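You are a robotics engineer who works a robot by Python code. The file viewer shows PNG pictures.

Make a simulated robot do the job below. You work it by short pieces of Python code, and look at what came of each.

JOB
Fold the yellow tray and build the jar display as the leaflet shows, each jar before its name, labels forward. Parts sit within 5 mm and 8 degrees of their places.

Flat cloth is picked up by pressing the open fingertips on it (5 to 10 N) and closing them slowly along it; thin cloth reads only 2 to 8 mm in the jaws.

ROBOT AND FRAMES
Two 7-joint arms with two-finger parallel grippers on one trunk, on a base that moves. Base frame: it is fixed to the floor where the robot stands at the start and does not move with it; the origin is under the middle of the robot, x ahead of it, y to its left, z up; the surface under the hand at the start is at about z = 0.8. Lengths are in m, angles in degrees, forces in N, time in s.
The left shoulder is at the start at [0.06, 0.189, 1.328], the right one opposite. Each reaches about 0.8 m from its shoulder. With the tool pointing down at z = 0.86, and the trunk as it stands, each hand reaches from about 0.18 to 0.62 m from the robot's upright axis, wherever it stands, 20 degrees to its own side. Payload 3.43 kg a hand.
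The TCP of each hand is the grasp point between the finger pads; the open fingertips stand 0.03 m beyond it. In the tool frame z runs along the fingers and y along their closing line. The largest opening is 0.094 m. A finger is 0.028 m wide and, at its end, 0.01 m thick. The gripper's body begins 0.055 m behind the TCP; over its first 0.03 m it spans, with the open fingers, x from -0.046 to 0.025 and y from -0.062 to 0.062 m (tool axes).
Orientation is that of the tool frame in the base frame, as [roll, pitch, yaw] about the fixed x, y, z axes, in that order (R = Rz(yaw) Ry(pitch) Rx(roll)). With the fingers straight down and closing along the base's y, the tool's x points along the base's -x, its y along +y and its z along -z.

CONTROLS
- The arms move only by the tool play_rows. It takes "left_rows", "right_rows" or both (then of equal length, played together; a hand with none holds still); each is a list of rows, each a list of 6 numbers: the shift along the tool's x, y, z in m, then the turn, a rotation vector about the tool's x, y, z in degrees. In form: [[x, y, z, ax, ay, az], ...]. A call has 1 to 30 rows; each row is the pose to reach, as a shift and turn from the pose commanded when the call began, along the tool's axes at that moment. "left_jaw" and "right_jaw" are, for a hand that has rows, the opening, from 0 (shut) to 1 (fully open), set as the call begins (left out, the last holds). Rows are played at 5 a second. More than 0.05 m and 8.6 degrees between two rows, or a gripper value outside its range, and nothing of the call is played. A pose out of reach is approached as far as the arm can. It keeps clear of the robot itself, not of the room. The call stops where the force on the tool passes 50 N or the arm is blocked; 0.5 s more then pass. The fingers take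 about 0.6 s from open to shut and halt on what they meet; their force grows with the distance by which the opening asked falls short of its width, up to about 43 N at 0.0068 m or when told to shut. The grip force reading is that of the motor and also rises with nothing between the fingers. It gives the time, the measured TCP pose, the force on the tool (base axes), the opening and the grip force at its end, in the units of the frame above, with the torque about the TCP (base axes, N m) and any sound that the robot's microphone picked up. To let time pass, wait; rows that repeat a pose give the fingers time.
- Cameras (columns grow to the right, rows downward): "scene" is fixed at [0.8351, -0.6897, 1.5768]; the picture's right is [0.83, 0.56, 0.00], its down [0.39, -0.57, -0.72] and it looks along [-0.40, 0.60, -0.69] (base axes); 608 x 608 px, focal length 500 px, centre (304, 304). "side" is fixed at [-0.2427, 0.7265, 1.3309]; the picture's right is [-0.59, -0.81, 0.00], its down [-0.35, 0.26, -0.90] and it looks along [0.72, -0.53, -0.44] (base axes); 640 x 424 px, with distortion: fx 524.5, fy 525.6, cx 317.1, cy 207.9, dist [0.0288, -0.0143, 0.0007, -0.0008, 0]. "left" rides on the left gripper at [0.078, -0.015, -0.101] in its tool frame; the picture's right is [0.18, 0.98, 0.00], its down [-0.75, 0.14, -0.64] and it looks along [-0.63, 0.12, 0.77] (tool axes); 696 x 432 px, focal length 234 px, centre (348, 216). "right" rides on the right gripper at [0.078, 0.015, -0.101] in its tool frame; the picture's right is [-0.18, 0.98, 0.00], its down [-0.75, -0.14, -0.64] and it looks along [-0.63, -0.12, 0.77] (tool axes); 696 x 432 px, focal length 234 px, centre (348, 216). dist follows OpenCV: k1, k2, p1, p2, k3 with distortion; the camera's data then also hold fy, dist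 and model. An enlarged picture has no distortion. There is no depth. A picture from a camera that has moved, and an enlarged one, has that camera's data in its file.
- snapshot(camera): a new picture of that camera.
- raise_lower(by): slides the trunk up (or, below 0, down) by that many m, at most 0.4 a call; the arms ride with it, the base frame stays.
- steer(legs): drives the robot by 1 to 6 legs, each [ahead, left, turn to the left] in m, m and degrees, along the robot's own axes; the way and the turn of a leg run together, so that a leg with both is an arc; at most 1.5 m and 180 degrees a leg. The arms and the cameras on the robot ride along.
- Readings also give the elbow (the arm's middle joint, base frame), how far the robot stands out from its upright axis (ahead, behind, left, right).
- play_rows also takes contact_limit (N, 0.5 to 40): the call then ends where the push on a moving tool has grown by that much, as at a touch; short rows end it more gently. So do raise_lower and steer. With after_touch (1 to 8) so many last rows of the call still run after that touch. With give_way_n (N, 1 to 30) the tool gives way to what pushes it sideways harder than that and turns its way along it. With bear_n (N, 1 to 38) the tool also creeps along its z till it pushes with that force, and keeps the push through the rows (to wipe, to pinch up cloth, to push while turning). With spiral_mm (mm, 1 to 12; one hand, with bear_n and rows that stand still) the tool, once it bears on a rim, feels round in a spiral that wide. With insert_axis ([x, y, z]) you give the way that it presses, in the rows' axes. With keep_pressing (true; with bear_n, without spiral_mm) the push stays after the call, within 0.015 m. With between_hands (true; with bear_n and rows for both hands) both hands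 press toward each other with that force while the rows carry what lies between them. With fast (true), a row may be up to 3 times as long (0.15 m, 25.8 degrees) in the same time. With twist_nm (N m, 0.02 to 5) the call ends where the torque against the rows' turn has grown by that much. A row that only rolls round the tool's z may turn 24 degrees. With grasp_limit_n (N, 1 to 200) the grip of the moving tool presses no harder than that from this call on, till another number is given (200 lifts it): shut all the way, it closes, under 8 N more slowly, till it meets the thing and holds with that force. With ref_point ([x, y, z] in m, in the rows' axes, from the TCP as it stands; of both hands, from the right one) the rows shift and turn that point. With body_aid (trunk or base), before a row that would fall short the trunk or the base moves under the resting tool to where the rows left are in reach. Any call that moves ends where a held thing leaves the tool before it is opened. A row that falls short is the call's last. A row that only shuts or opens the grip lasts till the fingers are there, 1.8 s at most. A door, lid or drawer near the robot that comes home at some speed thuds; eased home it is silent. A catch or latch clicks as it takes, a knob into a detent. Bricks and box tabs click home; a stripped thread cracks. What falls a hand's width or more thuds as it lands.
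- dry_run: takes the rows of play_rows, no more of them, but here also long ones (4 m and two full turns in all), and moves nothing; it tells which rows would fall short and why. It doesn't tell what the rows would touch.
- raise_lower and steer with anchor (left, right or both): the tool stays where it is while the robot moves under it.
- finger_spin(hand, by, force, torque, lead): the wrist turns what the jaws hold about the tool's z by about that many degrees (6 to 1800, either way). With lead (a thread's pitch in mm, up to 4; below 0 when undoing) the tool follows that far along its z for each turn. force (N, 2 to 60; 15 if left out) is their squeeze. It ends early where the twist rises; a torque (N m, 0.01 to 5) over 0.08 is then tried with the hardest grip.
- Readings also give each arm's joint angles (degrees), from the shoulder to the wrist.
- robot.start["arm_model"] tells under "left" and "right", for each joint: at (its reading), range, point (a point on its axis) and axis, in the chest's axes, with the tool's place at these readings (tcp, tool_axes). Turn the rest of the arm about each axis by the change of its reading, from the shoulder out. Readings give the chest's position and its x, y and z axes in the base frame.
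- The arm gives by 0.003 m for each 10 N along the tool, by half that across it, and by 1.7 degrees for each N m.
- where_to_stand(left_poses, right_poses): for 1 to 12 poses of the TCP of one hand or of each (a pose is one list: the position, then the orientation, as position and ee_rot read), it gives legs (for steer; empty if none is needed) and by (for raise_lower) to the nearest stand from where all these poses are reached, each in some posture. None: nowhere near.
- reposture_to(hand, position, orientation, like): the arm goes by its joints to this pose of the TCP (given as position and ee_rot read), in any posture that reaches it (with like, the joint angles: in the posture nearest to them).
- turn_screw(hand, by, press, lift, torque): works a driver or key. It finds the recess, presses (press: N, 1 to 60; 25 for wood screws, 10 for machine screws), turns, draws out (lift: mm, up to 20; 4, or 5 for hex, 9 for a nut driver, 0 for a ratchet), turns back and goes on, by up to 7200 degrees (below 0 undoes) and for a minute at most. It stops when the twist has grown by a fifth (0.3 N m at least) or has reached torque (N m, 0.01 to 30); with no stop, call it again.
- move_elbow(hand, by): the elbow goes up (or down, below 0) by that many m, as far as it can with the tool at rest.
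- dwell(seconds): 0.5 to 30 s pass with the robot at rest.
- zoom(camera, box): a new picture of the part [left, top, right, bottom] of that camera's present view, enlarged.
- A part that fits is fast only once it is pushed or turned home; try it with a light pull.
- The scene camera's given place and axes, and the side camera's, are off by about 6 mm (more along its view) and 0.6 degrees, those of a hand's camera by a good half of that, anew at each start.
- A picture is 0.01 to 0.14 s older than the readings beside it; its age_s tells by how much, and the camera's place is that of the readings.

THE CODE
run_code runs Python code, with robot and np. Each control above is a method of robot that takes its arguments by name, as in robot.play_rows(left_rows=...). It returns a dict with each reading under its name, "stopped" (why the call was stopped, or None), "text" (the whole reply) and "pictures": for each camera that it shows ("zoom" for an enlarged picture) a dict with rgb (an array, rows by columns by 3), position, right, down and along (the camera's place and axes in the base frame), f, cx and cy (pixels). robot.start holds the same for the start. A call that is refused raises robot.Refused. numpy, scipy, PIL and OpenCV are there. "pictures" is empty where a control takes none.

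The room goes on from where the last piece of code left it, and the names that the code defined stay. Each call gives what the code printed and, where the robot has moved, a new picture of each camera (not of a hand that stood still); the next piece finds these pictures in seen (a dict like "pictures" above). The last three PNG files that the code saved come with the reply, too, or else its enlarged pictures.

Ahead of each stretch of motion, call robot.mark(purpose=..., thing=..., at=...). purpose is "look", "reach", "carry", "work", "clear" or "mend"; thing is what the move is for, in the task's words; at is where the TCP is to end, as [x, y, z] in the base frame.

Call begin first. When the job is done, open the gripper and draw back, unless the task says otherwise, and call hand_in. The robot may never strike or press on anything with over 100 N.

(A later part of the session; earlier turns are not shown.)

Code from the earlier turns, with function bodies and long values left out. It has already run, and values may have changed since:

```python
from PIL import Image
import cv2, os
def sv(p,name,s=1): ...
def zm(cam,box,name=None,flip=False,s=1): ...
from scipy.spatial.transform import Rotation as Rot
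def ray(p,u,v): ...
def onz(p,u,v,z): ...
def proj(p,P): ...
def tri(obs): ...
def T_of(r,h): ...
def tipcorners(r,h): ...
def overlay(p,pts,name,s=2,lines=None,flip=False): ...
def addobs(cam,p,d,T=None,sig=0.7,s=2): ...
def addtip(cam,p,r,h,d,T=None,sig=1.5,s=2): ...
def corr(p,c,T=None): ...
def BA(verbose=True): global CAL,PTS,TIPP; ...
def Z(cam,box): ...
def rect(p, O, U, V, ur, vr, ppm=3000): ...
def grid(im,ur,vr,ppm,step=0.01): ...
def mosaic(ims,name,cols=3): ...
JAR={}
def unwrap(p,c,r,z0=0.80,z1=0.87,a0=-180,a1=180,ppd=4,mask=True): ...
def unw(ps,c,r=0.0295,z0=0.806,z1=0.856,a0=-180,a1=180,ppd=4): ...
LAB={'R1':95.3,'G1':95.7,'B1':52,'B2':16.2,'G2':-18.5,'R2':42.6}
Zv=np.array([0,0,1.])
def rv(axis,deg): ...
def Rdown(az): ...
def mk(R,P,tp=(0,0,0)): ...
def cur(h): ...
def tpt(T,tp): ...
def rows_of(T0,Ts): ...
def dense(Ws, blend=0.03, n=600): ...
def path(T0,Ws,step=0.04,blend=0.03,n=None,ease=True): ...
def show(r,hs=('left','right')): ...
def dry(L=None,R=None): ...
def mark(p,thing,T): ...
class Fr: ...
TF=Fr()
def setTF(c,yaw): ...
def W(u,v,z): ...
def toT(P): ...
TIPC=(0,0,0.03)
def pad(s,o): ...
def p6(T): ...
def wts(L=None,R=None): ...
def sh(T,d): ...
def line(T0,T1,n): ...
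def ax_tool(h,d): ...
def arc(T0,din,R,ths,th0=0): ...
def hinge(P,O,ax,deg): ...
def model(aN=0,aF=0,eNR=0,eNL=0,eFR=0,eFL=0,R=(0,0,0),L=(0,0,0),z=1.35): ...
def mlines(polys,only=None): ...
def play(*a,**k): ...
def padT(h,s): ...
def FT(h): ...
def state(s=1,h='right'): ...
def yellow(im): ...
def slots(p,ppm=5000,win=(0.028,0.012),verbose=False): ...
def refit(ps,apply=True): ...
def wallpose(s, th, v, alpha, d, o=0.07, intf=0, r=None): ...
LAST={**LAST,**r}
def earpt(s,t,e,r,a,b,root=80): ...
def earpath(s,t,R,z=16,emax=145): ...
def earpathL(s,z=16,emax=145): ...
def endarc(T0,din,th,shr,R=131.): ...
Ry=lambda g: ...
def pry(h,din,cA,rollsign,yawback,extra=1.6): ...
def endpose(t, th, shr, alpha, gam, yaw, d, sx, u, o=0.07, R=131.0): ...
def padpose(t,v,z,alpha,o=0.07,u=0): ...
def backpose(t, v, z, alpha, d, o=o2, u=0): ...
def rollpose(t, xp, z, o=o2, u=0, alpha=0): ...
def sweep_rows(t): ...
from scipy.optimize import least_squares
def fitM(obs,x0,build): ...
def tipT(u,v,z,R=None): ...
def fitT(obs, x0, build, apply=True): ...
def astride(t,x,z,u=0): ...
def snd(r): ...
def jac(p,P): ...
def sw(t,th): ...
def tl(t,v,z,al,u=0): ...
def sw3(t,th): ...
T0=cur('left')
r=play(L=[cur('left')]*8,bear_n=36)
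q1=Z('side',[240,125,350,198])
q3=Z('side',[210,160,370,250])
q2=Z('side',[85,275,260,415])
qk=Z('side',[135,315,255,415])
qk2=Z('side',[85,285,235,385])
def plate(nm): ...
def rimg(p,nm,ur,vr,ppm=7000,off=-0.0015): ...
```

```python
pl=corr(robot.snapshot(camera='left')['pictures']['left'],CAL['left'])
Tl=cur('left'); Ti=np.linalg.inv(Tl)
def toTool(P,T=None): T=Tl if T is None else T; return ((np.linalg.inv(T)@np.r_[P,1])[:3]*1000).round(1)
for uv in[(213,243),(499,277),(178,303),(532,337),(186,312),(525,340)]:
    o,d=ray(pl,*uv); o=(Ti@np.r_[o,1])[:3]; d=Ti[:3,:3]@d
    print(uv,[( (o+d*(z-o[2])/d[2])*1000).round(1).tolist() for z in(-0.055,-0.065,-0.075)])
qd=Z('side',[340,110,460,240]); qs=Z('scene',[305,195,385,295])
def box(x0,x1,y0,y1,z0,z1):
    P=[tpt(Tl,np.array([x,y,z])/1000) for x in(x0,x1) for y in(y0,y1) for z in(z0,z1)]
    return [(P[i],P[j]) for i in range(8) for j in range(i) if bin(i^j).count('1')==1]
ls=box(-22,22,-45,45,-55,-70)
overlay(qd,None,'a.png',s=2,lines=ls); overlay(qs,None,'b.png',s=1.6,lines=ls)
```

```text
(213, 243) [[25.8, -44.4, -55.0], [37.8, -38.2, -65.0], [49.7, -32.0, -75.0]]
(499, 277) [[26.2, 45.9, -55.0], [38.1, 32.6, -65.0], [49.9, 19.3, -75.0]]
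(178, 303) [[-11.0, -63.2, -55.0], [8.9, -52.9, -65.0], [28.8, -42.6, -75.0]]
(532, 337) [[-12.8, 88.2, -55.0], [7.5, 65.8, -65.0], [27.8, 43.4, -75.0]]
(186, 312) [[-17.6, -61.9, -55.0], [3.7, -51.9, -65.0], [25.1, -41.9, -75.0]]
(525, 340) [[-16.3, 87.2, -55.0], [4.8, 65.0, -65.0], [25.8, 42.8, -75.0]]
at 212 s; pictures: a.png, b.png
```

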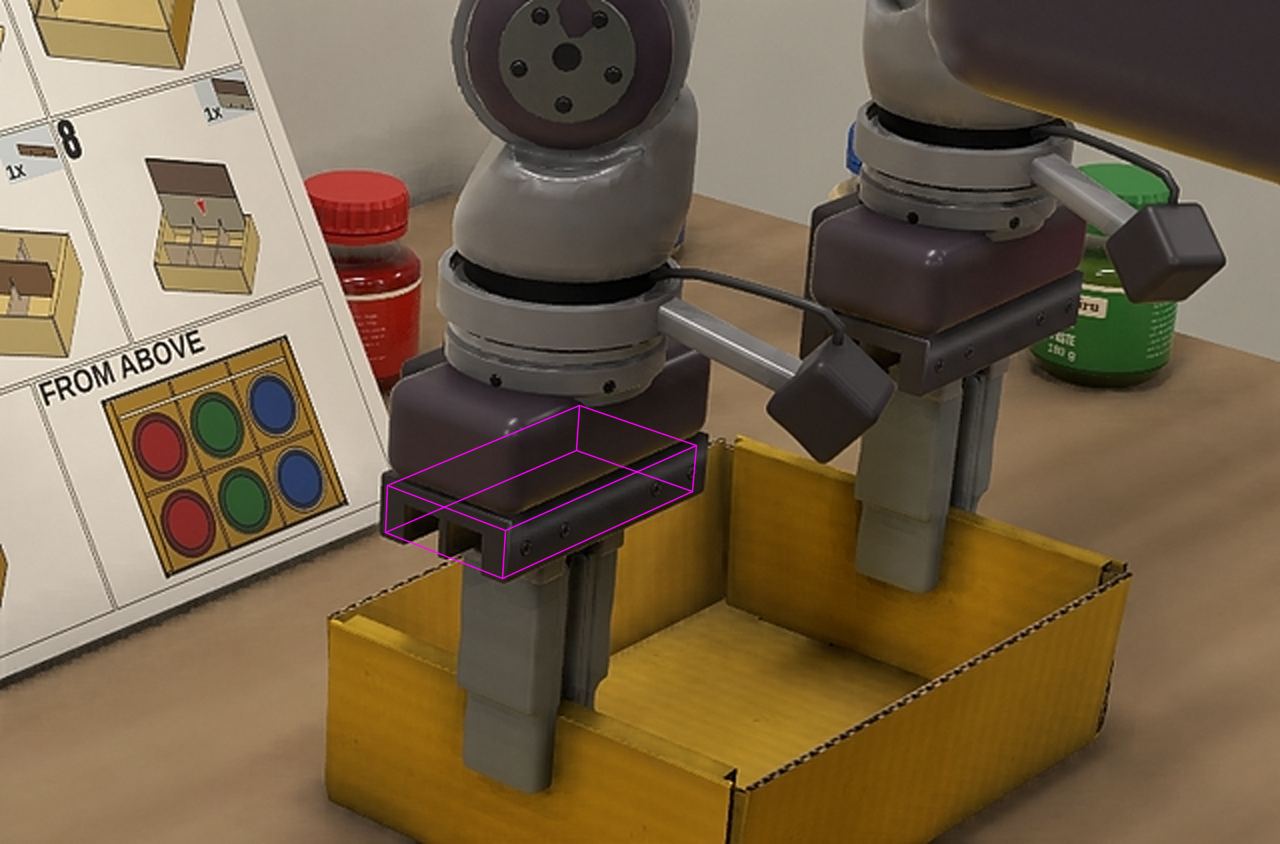

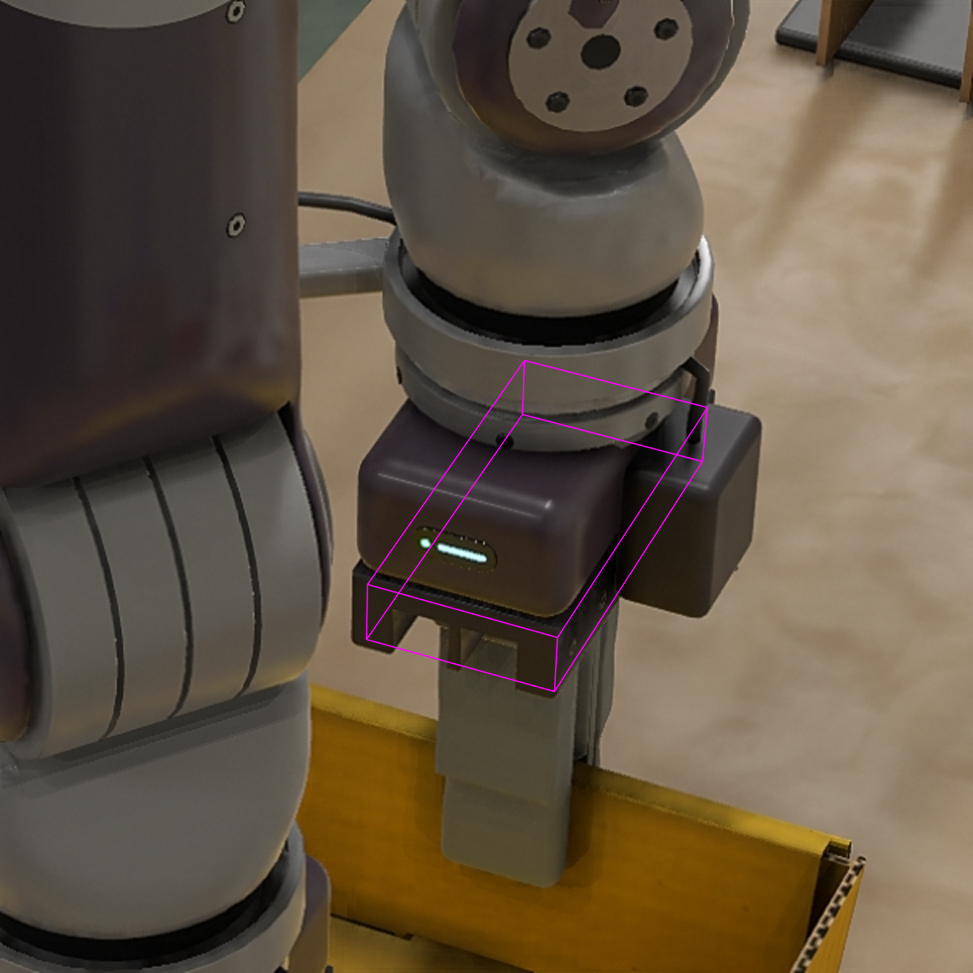

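```python
ls=box(-25,25,-45.5,45.5,-55,-73)+box(-46,-25,-20,20,-66,-100)
overlay(qs,None,'b.png',s=1.6,lines=ls)
Tl_=Tl; Tl=cur('right'); qs3=Z('scene',[262,255,352,345]); overlay(qs3,None,'a.png',s=1.6,lines=box(-25,25,-45.5,45.5,-55,-73)+box(-46,-25,-20,20,-66,-100)); Tl=Tl_
print(JAR,LAB)
```

```text
{'R1': array([ 0.3626, -0.4061,  0.8847]), 'G1': array([ 0.6071, -0.4241,  0.8851]), 'B1': array([ 0.7103, -0.4059,  0.8857]), 'B2': array([ 0.8381, -0.367 ,  0.8853]), 'G2': array([ 0.6918, -0.2135,  0.8861]), 'R2': array([ 0.792 , -0.1645,  0.8861])} {'R1': 95.3, 'G1': 95.7, 'B1': 52, 'B2': 16.2, 'G2': -18.5, 'R2': 42.6}
at 212 s; pictures: b.png, a.png
```

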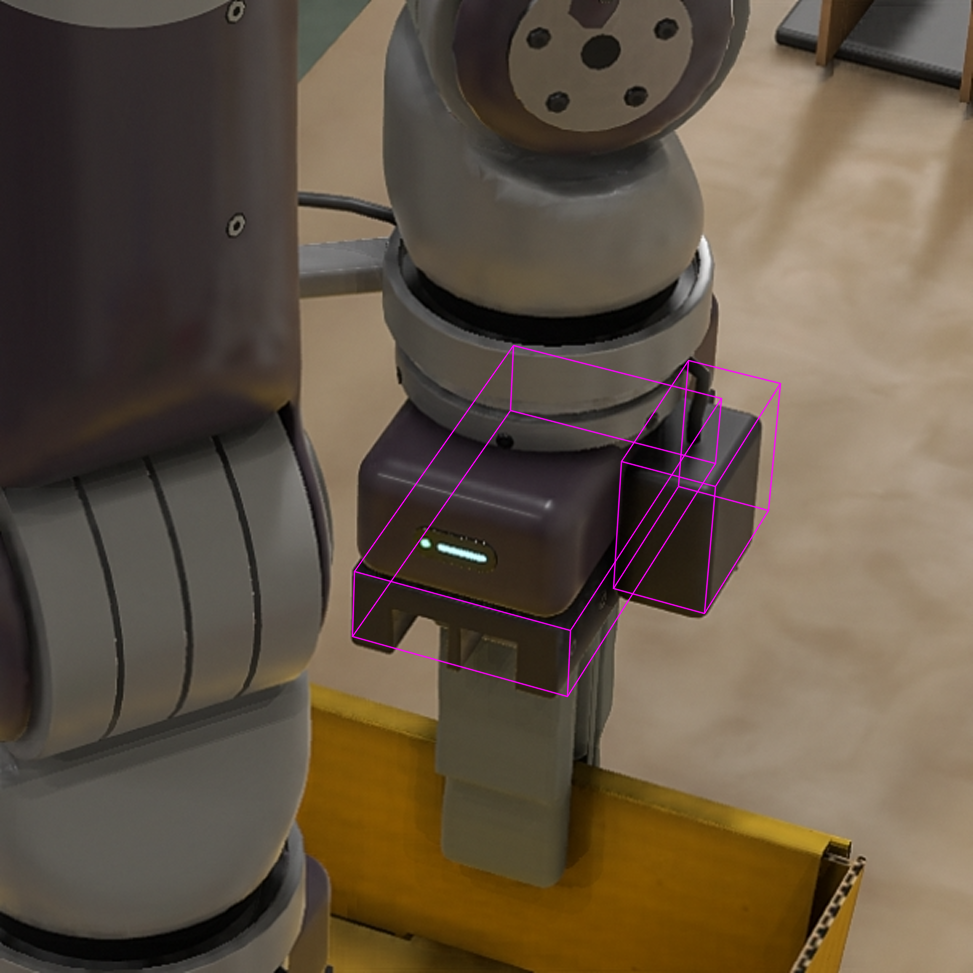

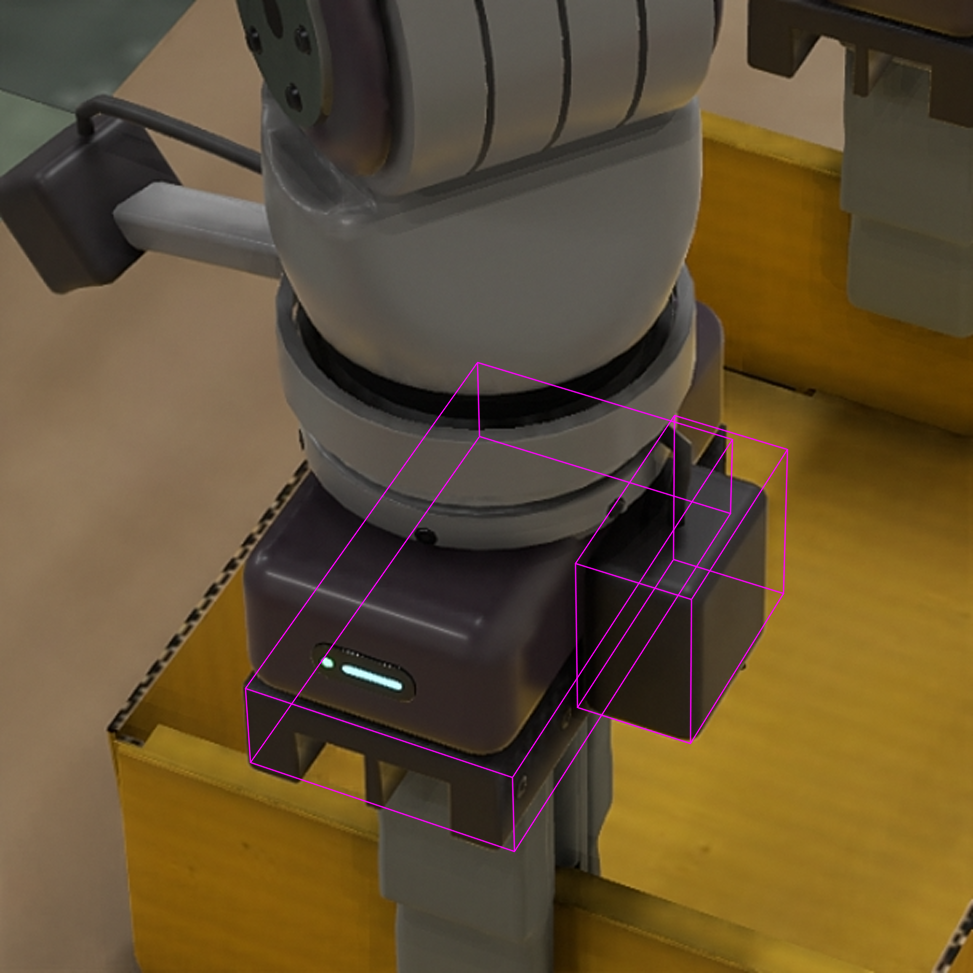

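```python
def rackT(nm,s,z,tilt=0,az=None,dn=0):
    c,d,n,L=plate(nm); yaw=np.degrees(np.arctan2(n[1],n[0]))
    P=c+d*s/1000+n*dn/1000; P[2]=z
    return mk(rv(d,tilt)@Rdown(yaw+90 if az is None else az),P,TIPC)
offL=Zv*0.011; offR=Zv*0.011+(3.4*TF.U+1.1*TF.V)/1500
A1=rackT('s1',0,0.888)
TL=cur('left'); TR=cur('right')
L=[sh(TL,offL*0.5),sh(TL,offL)]+[sh(T,offL) for T in path(TL,[sh(TL,Zv*0.06),mk(Rdown(130),(0.335,0.36,0.925),TIPC),sh(A1,Zv*0.025),A1],step=0.04,blend=0.04)]
PR=mk(Rdown(95.4),JAR['R1']+[0,0,0.07],TIPC)
R_=[sh(TR,offR*0.5),sh(TR,offR)]+[sh(T,offR) for T in path(TR,[sh(TR,Zv*0.07),PR],step=0.035,blend=0.04)]
print(len(L),len(R_))
for T in L: print(tpt(T,TIPC).round(3),end=' ')
dry(L=L,R=R_);
```

```text
20 22
[0.432 0.07  0.847] [0.432 0.07  0.852] [0.432 0.07  0.867] [0.432 0.072 0.896] [0.425 0.091 0.913] [0.415 0.123 0.916] [0.404 0.156 0.919] [0.393 0.188 0.922] [0.382 0.221 0.924] [0.371 0.253 0.927] [0.36  0.286 0.93 ] [0.349 0.318 0.933] [0.339 0.351 0.935] [0.33  0.384 0.934] [0.323 0.417 0.932] [0.317 0.451 0.93 ] [0.31  0.484 0.927] [0.303 0.517 0.925] [0.301 0.529 0.91 ] [0.301 0.529 0.899] left hand would fall short: row 18, 19, 20, 21, 22 (row 18: joint 7 at its end (1 is at the shoulder); short by 0.035 m and 7.0 degrees; another posture of the arm reaches the last pose; with body_aid the robot looks for a place from which the rows are in reach)
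at 212 s; pictures: scene, side
```

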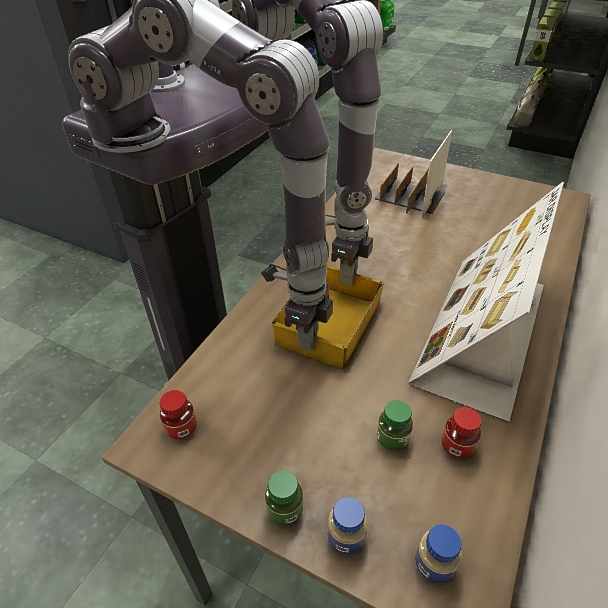

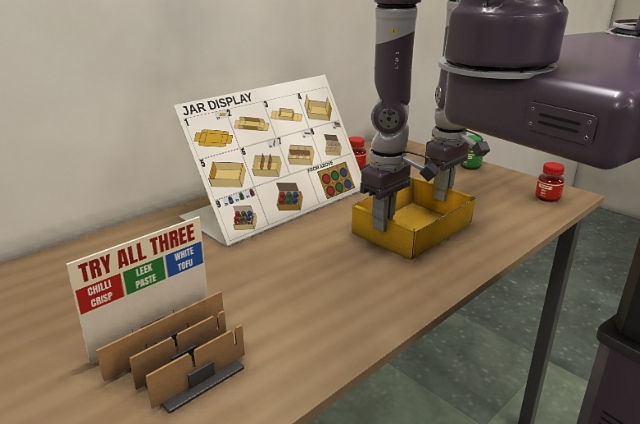

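```python
print(LAST['left_joint angles'],LAST['right_joint angles'])
def dq(L=None,R=None):
    a={}
    if L is not None: a['left_rows']=rows_of(cur('left'),L)
    if R is not None: a['right_rows']=rows_of(cur('right'),R)
    return robot.dry_run(**a)['text'].split('\n')[0][:260]
for azm in(185,160,130,100):
  for xm in(0.30,0.335,0.38):
    Lx=path(TL,[sh(TL,Zv*0.06),mk(Rdown(azm),(xm,0.36,0.925),TIPC),sh(A1,Zv*0.025),A1,sh(A1,-Zv*0.05)],step=0.04,blend=0.04)
    print(azm,xm,len(Lx),dq(L=Lx))
```

```text
[-22.5, 57.9, 43.3, 79.1, 64.6, -0.6, -33.7] [-8.8, 60.4, 39.6, 79.5, 39.7, 0.3, -39.3]
185 0.3 27 left hand would fall short: row 22, 23, 24, 25, 26, 27 (row 22: joint 7 at its end (1 is at the shoulder); short by 0.012 m and 6.0 degrees; another posture of the arm reaches the last pose; with body_aid the robot looks for a place from which the rows are in 
185 0.335 26 left hand would fall short: row 21, 22, 23, 24, 25, 26 (row 21: joint 7 at its end (1 is at the shoulder); short by 0.015 m and 7.0 degrees; another posture of the arm reaches the last pose; with body_aid the robot looks for a place from which the rows are in 
185 0.38 26 left hand would fall short: row 20, 21, 22, 23, 24, 25, 26 (row 20: the arm can't take that pose from this posture; short by 0.014 m and 6.0 degrees; another posture of the arm reaches the last pose; with body_aid the robot looks for a place from which the row
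160 0.3 23 left hand would fall short: row 19, 20, 21, 22, 23 (row 19: joint 7 at its end (1 is at the shoulder); short by 0.018 m and 7.0 degrees; another posture of the arm reaches the last pose; with body_aid the robot looks for a place from which the rows are in reac
160 0.335 23 left hand would fall short: row 18, 19, 20, 21, 22, 23 (row 18: joint 7 at its end (1 is at the shoulder); short by 0.006 m and 2.0 degrees; another posture of the arm reaches the last pose; with body_aid the robot looks for a place from which the rows are in 
160 0.38 22 left hand would fall short: row 17, 18, 19, 20, 21, 22 (row 17: joint 7 at its end (1 is at the shoulder); short by 0.011 m and 3.0 degrees; another posture of the arm reaches the last pose; with body_aid the robot looks for a place from which the rows are in 
130 0.3 19 left hand would fall short: row 16, 17, 18, 19 (row 16: joint 7 at its end (1 is at the shoulder); short by 0.033 m and 7.0 degrees; another posture of the arm reaches the last pose; with body_aid the robot looks for a place from which the rows are in reach)
130 0.335 19 left hand would fall short: row 15, 16, 17, 18, 19 (row 15: joint 7 at its end (1 is at the shoulder); short by 0.006 m and 1.0 degrees; another posture of the arm reaches the last pose; with body_aid the robot looks for a place from which the rows are in reac
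130 0.38 19 left hand would fall short: row 15, 16, 17, 18, 19 (row 15: the arm can't take that pose from this posture; short by 0.019 m and 3.0 degrees; another posture of the arm reaches the last pose; with body_aid the robot looks for a place from which the rows are in
100 0.3 23 left hand would fall short: row 20, 21, 22, 23 (row 20: joint 7 at its end (1 is at the shoulder); short by 0.036 m and 1.0 degrees; another posture of the arm reaches the last pose; with body_aid the robot looks for a place from which the rows are in reach)
100 0.335 23 left hand would fall short: row 19, 20, 21, 22 (row 19: joint 7 at its end (1 is at the shoulder); short by 0.004 m and 0.0 degrees; another posture of the arm reaches the last pose; with body_aid the robot looks for a place from which the rows are in reach)
100 0.38 23 left hand would fall short: row 19, 20, 21, 22 (row 19: joint 7 at its end (1 is at the shoulder); short by 0.015 m and 0.0 degrees; another posture of the arm reaches the last pose; with body_aid the robot looks for a place from which the rows are in reach)
at 212 s; pictures: scene, side
```

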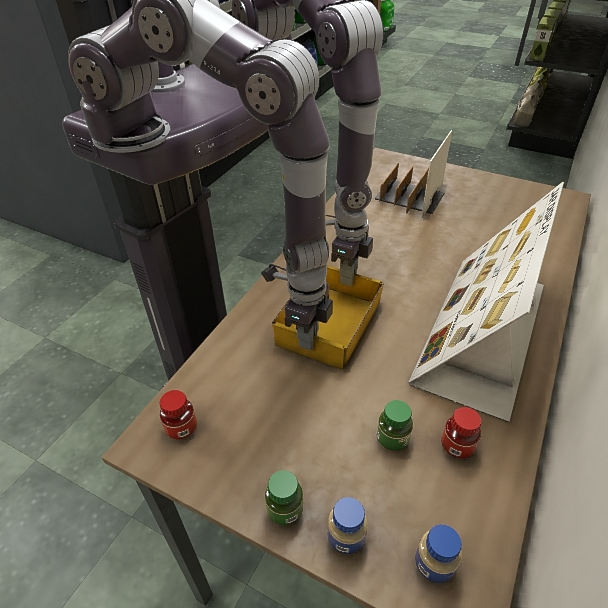

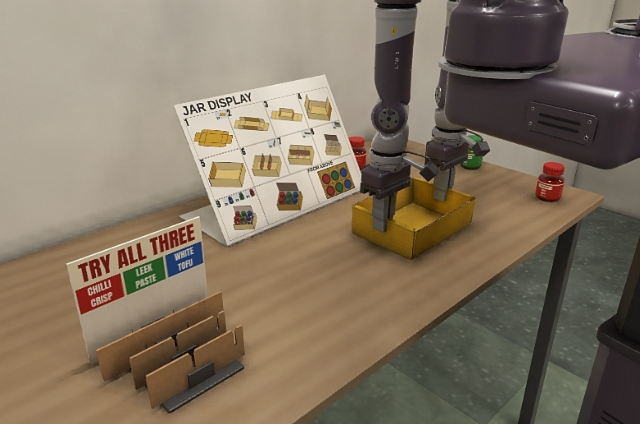

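```python
AM=robot.start['arm_model']
def FK(h,q,chest=None,full=False):
    m=AM[h]; T=np.eye(4); pts=[]
    for a,p,ax,qi in zip(m['at'],m['point'],m['axis'],q):
        pts.append((T@np.r_[p,1])[:3])
        R=rv(np.array(ax)/np.linalg.norm(ax),qi-a); D=np.eye(4); D[:3,:3]=R; D[:3,3]=np.array(p)-R@np.array(p); T=T@D
    E=np.eye(4); E[:3,:3]=Rot.from_matrix(np.array(m['tool_axes']).T).as_matrix(); E[:3,3]=m['tcp']
    C=np.eye(4)
    if chest is None: C[:3,:3]=np.array(LAST['chest axes']).T; C[:3,3]=LAST['chest position']
    else: C=chest
    return (C@T@E,[(C@np.r_[p,1])[:3] for p in pts]) if full else C@T@E
def IK(h,T,q0,chest=None,w=0.0003,w5=0.003):
    rg=np.array(AM[h]['range']); q0=np.array(q0,float)
    def res(q):
        F=FK(h,q,chest); ww=np.full(7,w); ww[4]=w5
        return np.r_[(F[:3,3]-T[:3,3])*100,Rot.from_matrix(F[:3,:3]@T[:3,:3].T).as_rotvec()*30,(q-q0)*ww]
    s=least_squares(res,np.clip(q0,rg[:,0]+2.01,rg[:,1]-2.01),bounds=(rg[:,0]+2,rg[:,1]-2))
    return s.x.round(1),np.abs(res(s.x)[:6]).max().round(3)
print(FK('left',LAST['left_joint angles'])[:3,3],cur('left')[:3,3])
PM=mk(Rdown(135),(0.335,0.34,0.925),TIPC)
for nm,T,q0 in[('mid',PM,[35,60,30,85,0,5,-80]),('A1',A1,[60,60,35,70,0,15,-145]),('s1',rackT('s1',0,0.84),[60,60,35,70,0,15,-145]),('s2',rackT('s2',0,0.84),[60,60,35,70,0,15,-145]),('l',rackT('l',0,0.84),[55,60,35,60,0,25,-140]),('h',rackT('h',0,0.955),[55,50,35,60,0,25,-140]),('hup',rackT('h',0,1.02),[55,50,35,60,0,25,-140]),
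   ('put',tipT(0,-33.5,36),[-35,60,35,70,0,10,40]),('putl',tipT(-8,0,36,Rdown(98.4)),[-35,60,35,70,0,10,-40]),('puth',tipT(59,0,220,Rdown(98.4)),[-30,50,35,70,0,20,-40])]:
    print(nm,IK('left',T,q0))
```

```text
[0.4306 0.0692 0.8706] [0.4321 0.07   0.871 ]
mid (array([ 37.3,  42.6,  39.1, 109.9,   0.7, -11.4, -82.9]), np.float64(0.0))
A1 (array([  64.3,   53.6,   38.4,   75.5,   -0.9,   12.5, -146.6]), np.float64(0.0))
s1 (array([  64.3,   63.1,   37.7,   68. ,   -0.9,   11.2, -146.5]), np.float64(0.0))
s2 (array([  58.9,   67. ,   33.3,   63.9,   -0.6,   15.9, -141.4]), np.float64(0.0))
l (array([  54.2,   69.7,   33.7,   53.8,   -0.4,   22.9, -136.7]), np.float64(0.0))
h (array([  50.3,   52.2,   34.4,   60.5,   -0.3,   32.9, -133.1]), np.float64(0.0))
hup (array([  50.3,   42.4,   33.8,   66.2,   -0.3,   37.7, -133.2]), np.float64(0.0))
put (array([-39.3,  68.8,  31.7,  63.3,   0.4,  16.4,  47.4]), np.float64(0.0))
putl (array([-36.8,  64.7,  36.3,  68.4,   0.5,  10.8, -45.3]), np.float64(0.0))
puth (array([-30.3,  38.1,  33.1,  78.1,   0.1,  30.8, -51.3]), np.float64(0.0))
at 212 s; pictures: none, as the robot has not moved
```

```python
L=[sh(TL,offL*0.5),sh(TL,offL)]+[sh(T,offL) for T in path(TL,[sh(TL,Zv*0.06),mk(Rdown(135),(0.335,0.35,0.93),TIPC)],n=len(R_)-2,blend=0.04)]
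print(dq(L=L,R=R_))
mark('clear','yellow tray',L[-1])
r=play(L=L,R=R_,lj=0.024,rj=0.07); snd(r)
print(LAST['left_joint angles'],LAST['right_joint angles'])
A1h=sh(A1,Zv*0.012); qA,_=IK('left',A1h,[64,53,38,75,0,12,-146]); q0=np.array(LAST['left_joint angles'])
for f in np.linspace(0,1,7):
    T=FK('left',q0+(qA-q0)*f); print(tpt(T,TIPC).round(3),np.degrees(np.arccos(-T[2,2])).round(1))
qs=Z('scene',[260,255,400,395]); qd=Z('side',[340,165,490,265])
```

```text
every row is in reach
t 217.9 stopped: None
 left pos [0.3352, 0.3503, 0.9591] rot [-179.6, -0.4, 135.1] F [0.1, 0.0, 0.8] M [0.01, 0.01, 0.01] open 0.0238 grip 0.2
 right pos [0.3648, -0.4075, 0.9837] rot [-179.8, 0.0, 95.6] F [1.1, 0.5, 0.5] M [0.0, -0.04, 0.0] open 0.0699 grip 0.1 
  left joints allow a turn about the tool's z of: [80.0, -360.0] | right joints allow a turn about the tool's z of: [290.0, -360.0]
extra: []
[39.5, 27.8, 60.1, 95.2, 7.1, -2.8, -91.4] [44.2, 49.2, 17.6, 113.3, 56.0, -0.1, -15.8]
[0.334 0.349 0.93 ] 0.5
[0.338 0.378 0.925] 0.2
[0.339 0.407 0.92 ] 0.3
[0.336 0.438 0.915] 0.3
[0.328 0.468 0.91 ] 0.3
[0.317 0.499 0.905] 0.2
code122:8: RuntimeWarning: invalid value encountered in arccos
  T=FK('left',q0+(qA-q0)*f); print(tpt(T,TIPC).round(3),np.degrees(np.arccos(-T[2,2])).round(1))
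[0.301 0.529 0.9  ] nan
at 218 s; pictures: scene, right, left, side, 483_zoom.png, 484_zoom.png
```

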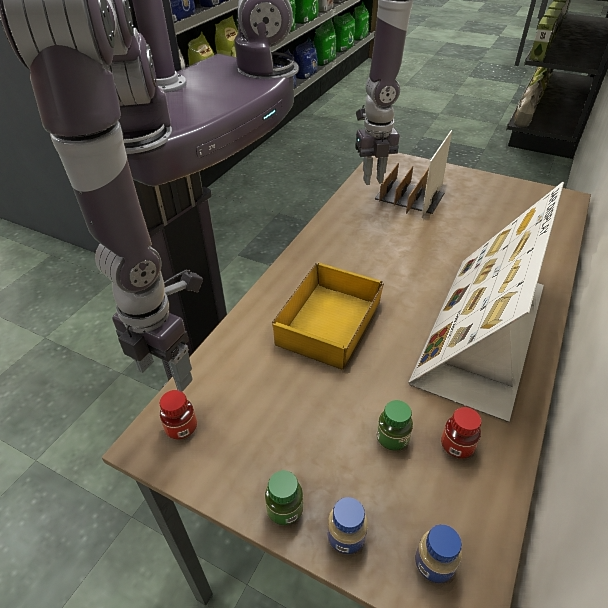

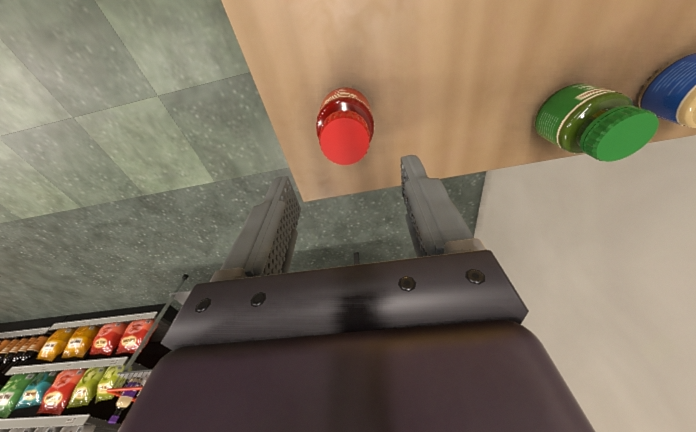

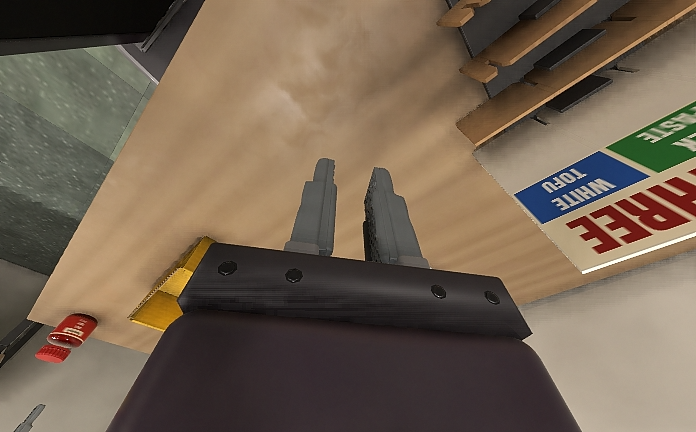

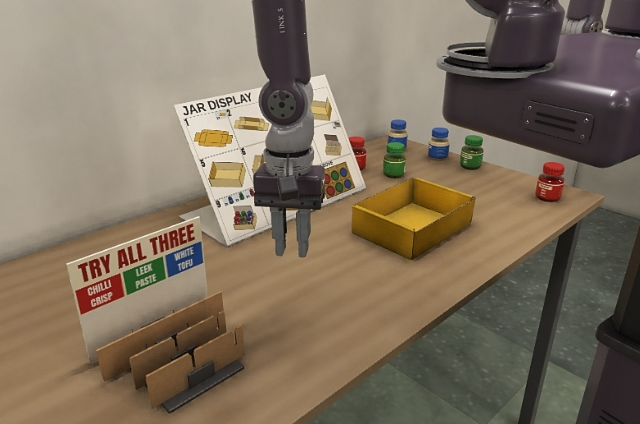

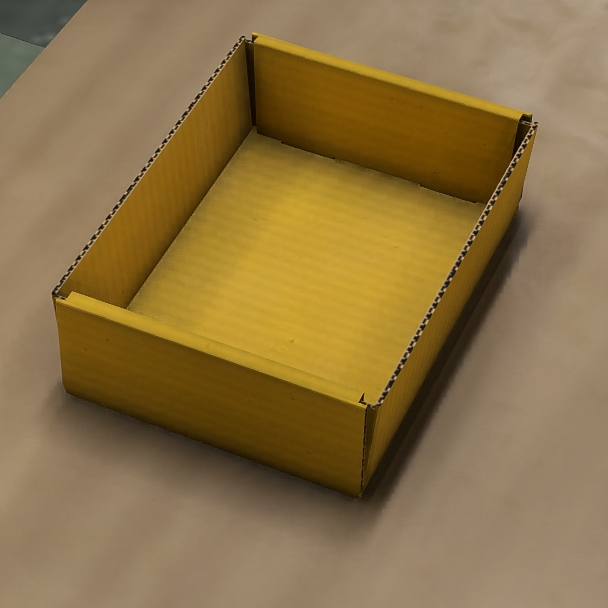

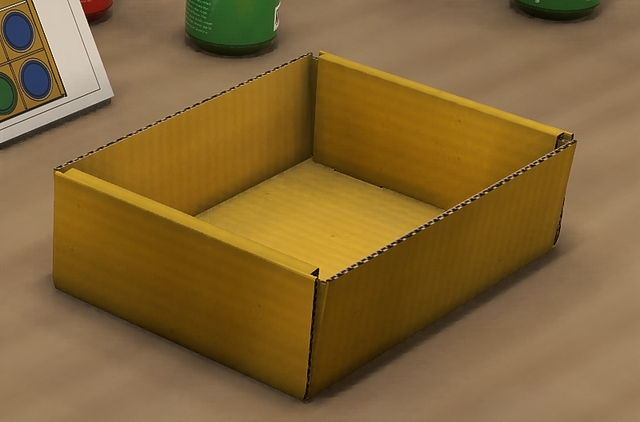

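```python
obs=[(qs,'N',1,(55,292)),(qs,'N',2,(244,38)),(qs,'F',1,(377,405)),(qs,'F',2,(536,123)),(qd,'N',1,(575,141)),(qd,'N',2,(325,282)),(qd,'F',1,(312,54)),(qd,'F',2,(55,168)),
     (qs,'wR',2,(368,407)),(qs,'wR',3,(58,301)),(qs,'wR',1,(361,494)),(qd,'wL',0,(307,399)),(qd,'wL',3,(316,279)),(qs,'wL',2,(531,115)),(qd,'wR',3,(573,134))]
M=fitT(obs,[85,85,90,90],lambda x:model(x[0],x[1],90,90,90,90,R=(x[2],85,95),L=(x[3],85,95)))
RH=Rdown(180+TF.yaw); print(TF.c,TF.yaw)
overlay(qs,None,'a.png',s=1.6,lines=mlines(M,['wR','wL','N','F','fL']))
qa=Z('side',[418,192,442,216]); Image.fromarray(qa['rgb']).save('b.png')
qs_=Z('scene',[345,284,381,320]); Image.fromarray(qs_['rgb']).save('c.png')
Lx=path(cur('left'),[sh(A1,Zv*0.02),A1],step=0.035,blend=0.02)
print(dq(L=Lx+[rackT('s1',0,0.84)]))
```

```text
[ 0.4  2.5 -0.2 85.4 85.5 88.6 89.9] [-1.  2.  0. -1. -0.  1. -0. -1. -1. -0.  1.  0. -1. -1. -0.  2. -2. -0. -1. -1.  0.  2. -2.  1. -0. -1. -0. -1. -1. -1.]
[ 0.4463 -0.0331  0.8   ] 8.252374442584806
every row is in reach
at 218 s; pictures: scene, side, a.png, b.png, c.png
```

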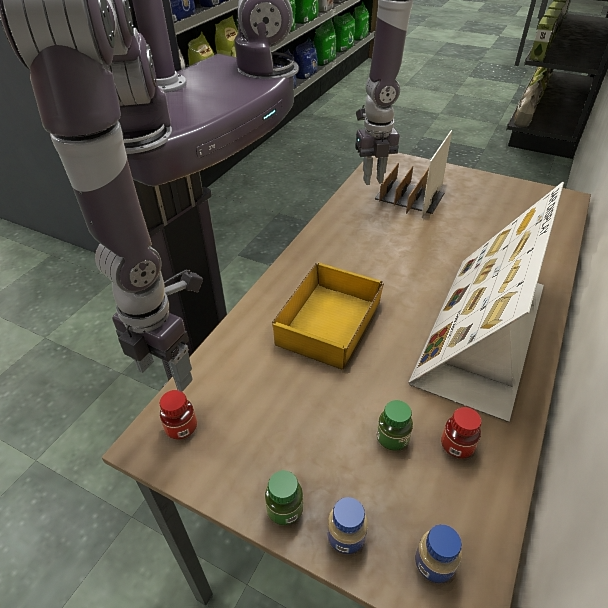

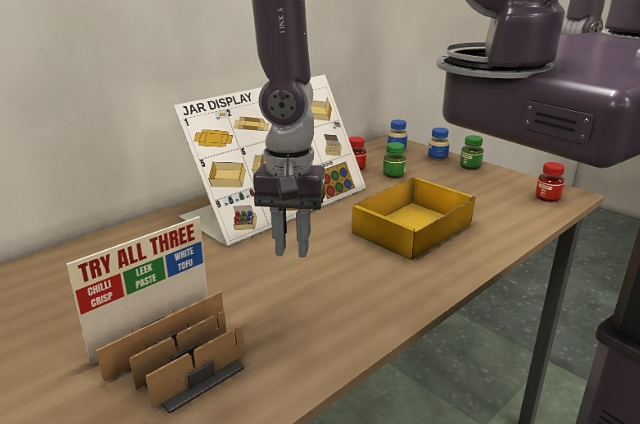

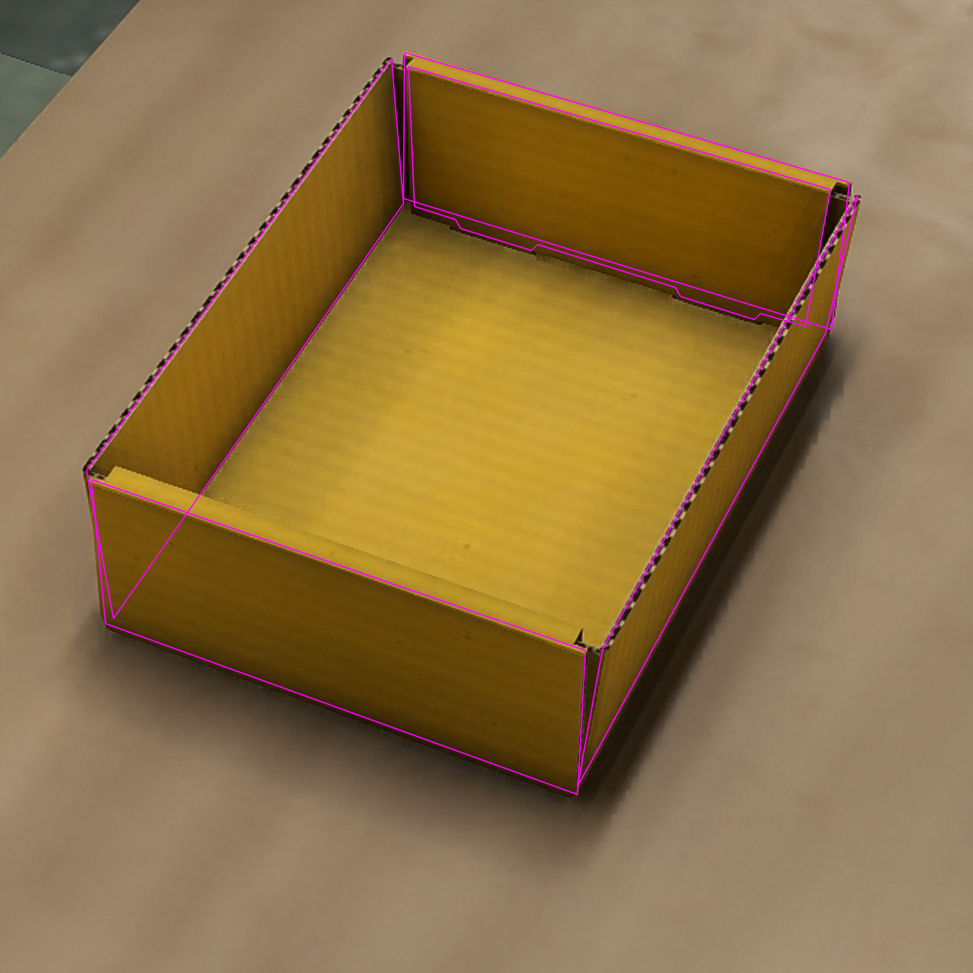

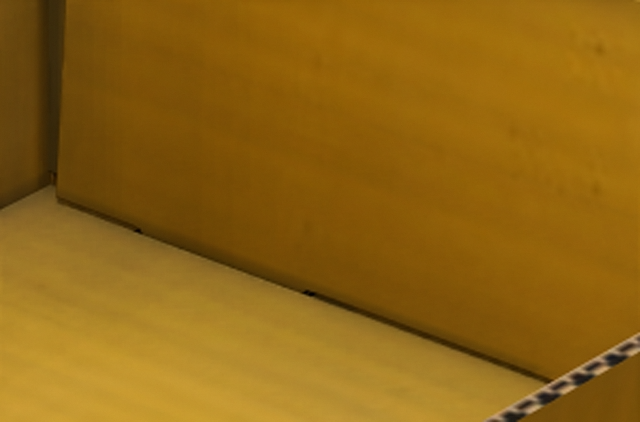

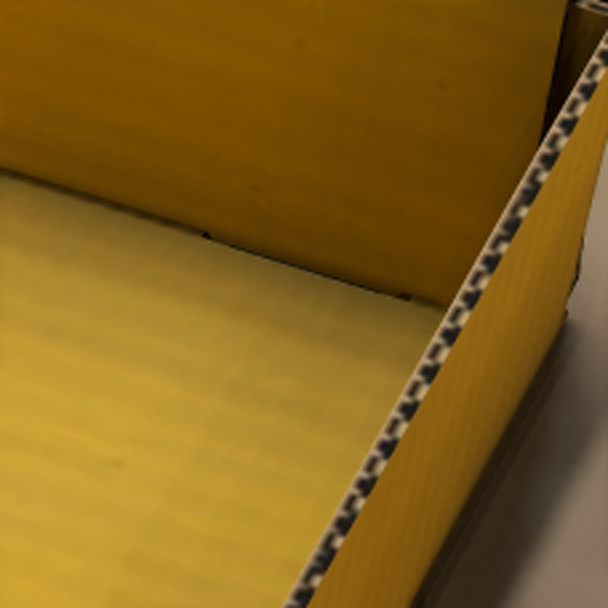

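```python
mark('reach','first short divider',rackT('s1',0,0.84))
r=play(L=Lx); snd(r); print(LAST['left_joint angles'])
def hp(h): return corr(robot.snapshot(camera=h)['pictures'][h],CAL[h])
pl=hp('left'); ql=Z('left',[230,0,560,205])
def plines(nm,Lh,z0,z1,th=0.0016):
    c,d,n,L=plate(nm); out=[]
    for s in(-1,1):
        P=[c*[1,1,0]+d*a+n*s*th+Zv*z for a,z in[(-Lh,z0),(-Lh,z1),(Lh,z1),(Lh,z0)]]
        out+=[(P[i],P[(i+1)%4]) for i in range(4)]
    return out
ls=plines('s1',0.0735,0.8065,0.8602)+plines('s2',0.0735,0.8065,0.8602)+plines('l',0.0983,0.8065,0.8602)+plines('h',0.0983,0.8065,0.976)
overlay(pl,None,'a.png',s=2,lines=ls); overlay(ql,None,'b.png',s=2,lines=ls)
```

```text
t 220.4 stopped: None
 left pos [0.3, 0.5294, 0.9181] rot [-179.9, -0.1, 96.9] F [0.3, -0.3, 0.2] M [-0.02, 0.01, -0.05] open 0.0238 grip 0.0 
  left joints allow a turn about the tool's z of: [30.0, -320.0]
extra: []
[65.0, 57.6, 30.4, 81.9, -0.6, 10.0, -147.4]
at 220 s; pictures: scene, left, side, a.png, b.png
```

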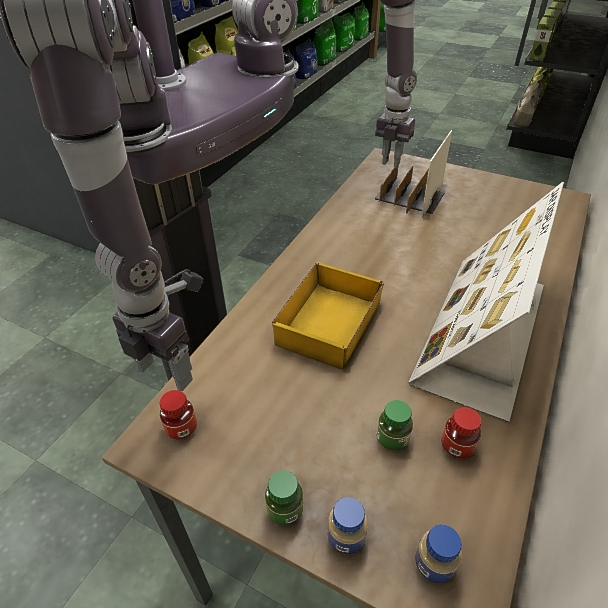

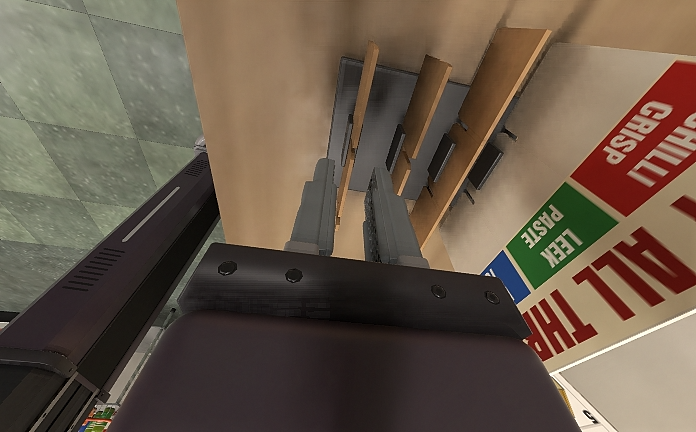

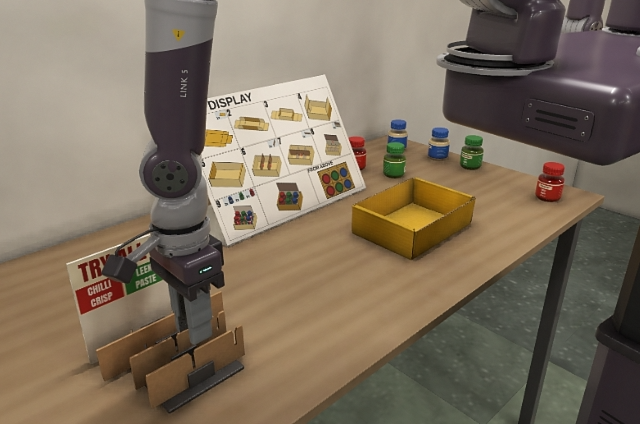

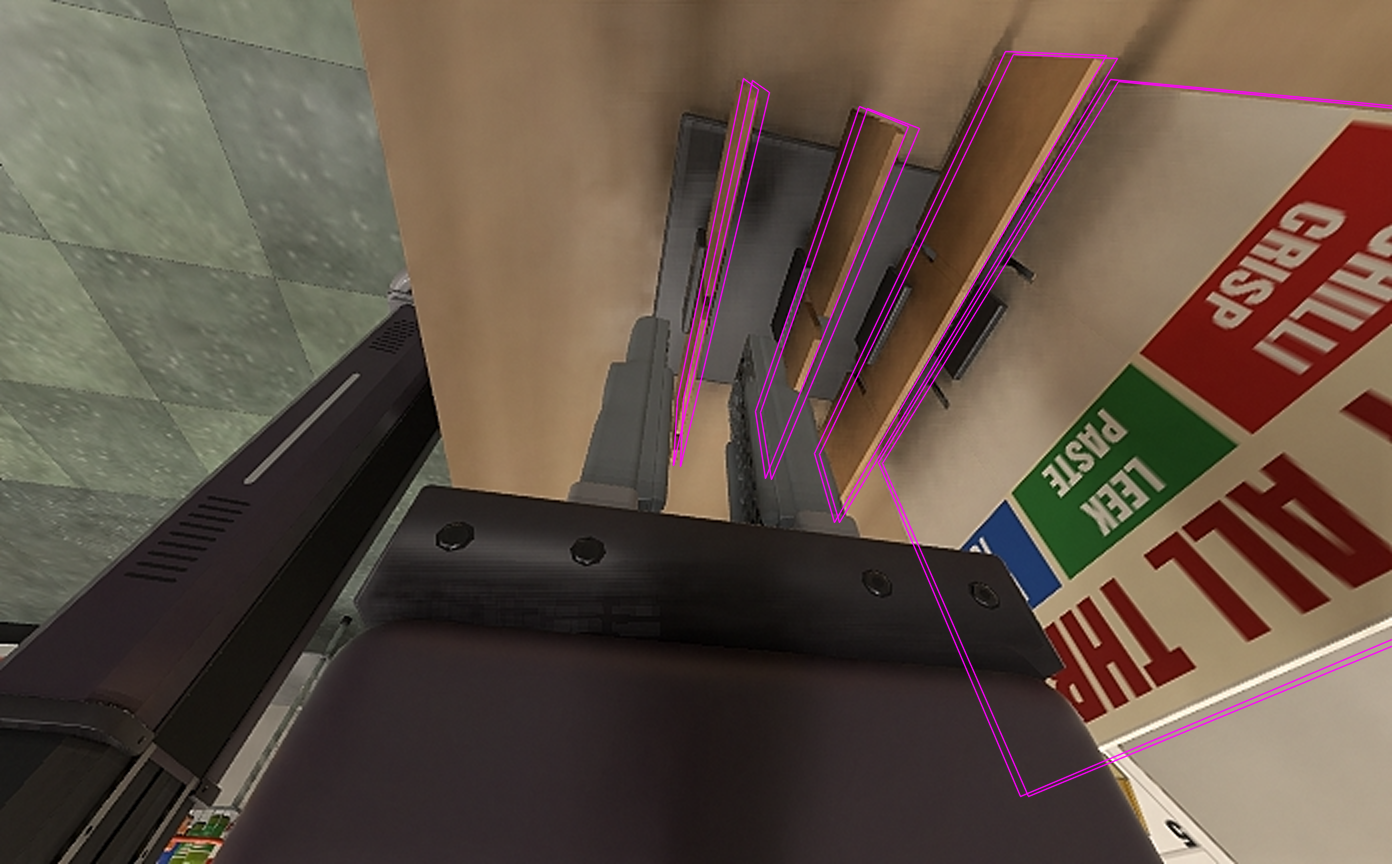

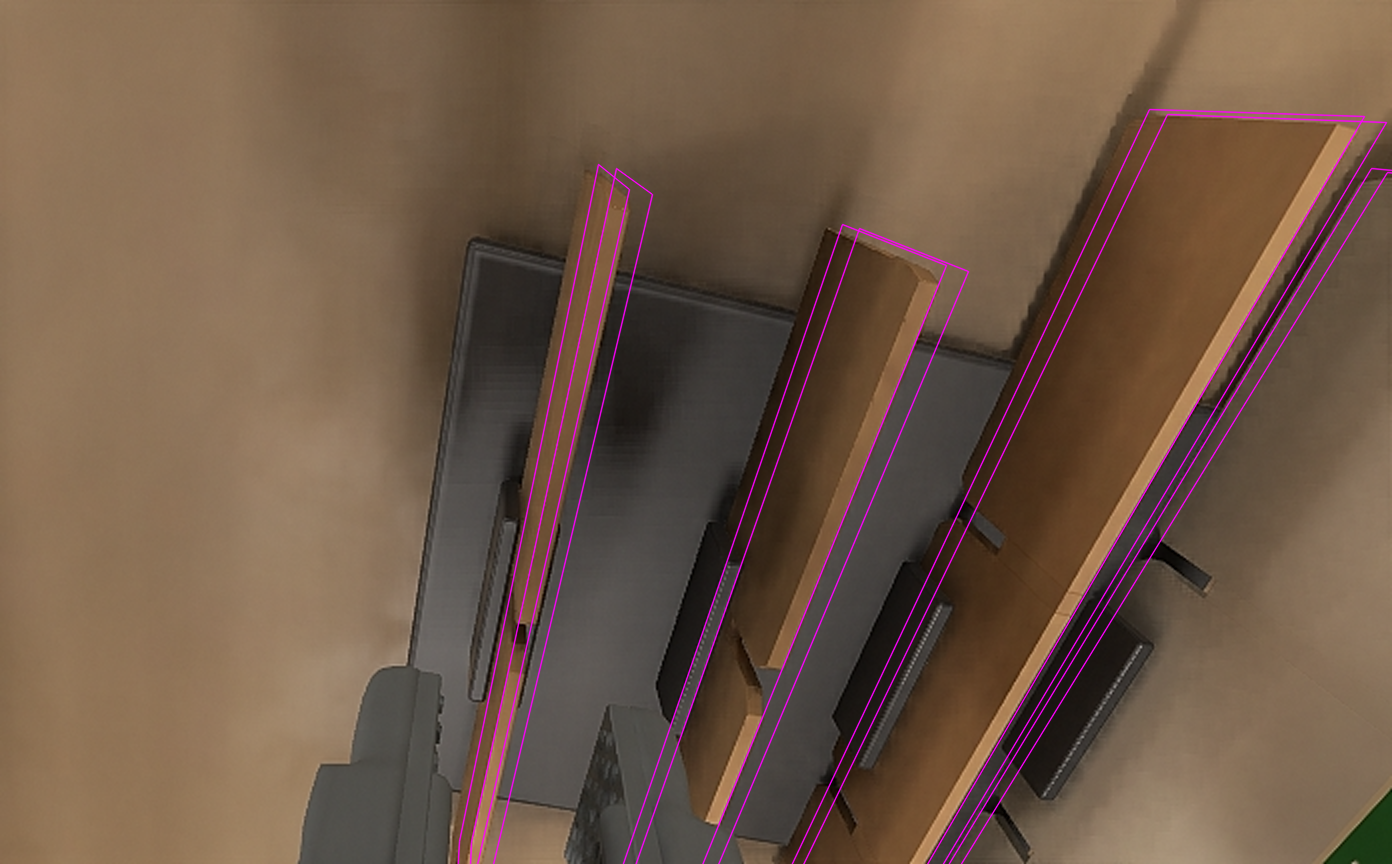

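```python
def flines(h,T=None,o=None):
    T=cur(h) if T is None else T; o=LAST[h+'_opening']*1000 if o is None else o; out=[]
    for s in(-1,1):
        P=[tpt(T,np.array([x,y,z])/1000) for x in(-14,14) for y in(s*o/2,s*(o/2+10)) for z in(30,10)]
        out+=[(P[i],P[j]) for i in range(8) for j in range(i) if bin(i^j).count('1')==1]
    return out
q=Z('left',[290,130,430,230]); overlay(q,None,'a.png',s=1.6,lines=flines('left')+plines('s1',0.0735,0.8065,0.8602))
q=Z('side',[150,285,250,385]); overlay(q,None,'b.png',s=1.6,lines=flines('left')+plines('s1',0.0735,0.8065,0.8602))
q=Z('scene',[372,125,462,215]); overlay(q,None,'c.png',s=1.8,lines=flines('left')+ls)
print(CAL)
```

```text
{'scene': array([ 0.001 , -0.0032, -0.0146,  0.0069, -0.0097,  0.0086]), 'side': array([ 0.001 , -0.008 , -0.0007, -0.0014, -0.0025,  0.003 ]), 'left': array([-0.0019, -0.0007, -0.0026, -0.0003,  0.0009, -0.0021]), 'right': array([ 0.0011, -0.0037, -0.0027,  0.003 ,  0.003 , -0.0021])}
at 220 s; pictures: a.png, b.png, c.png
```

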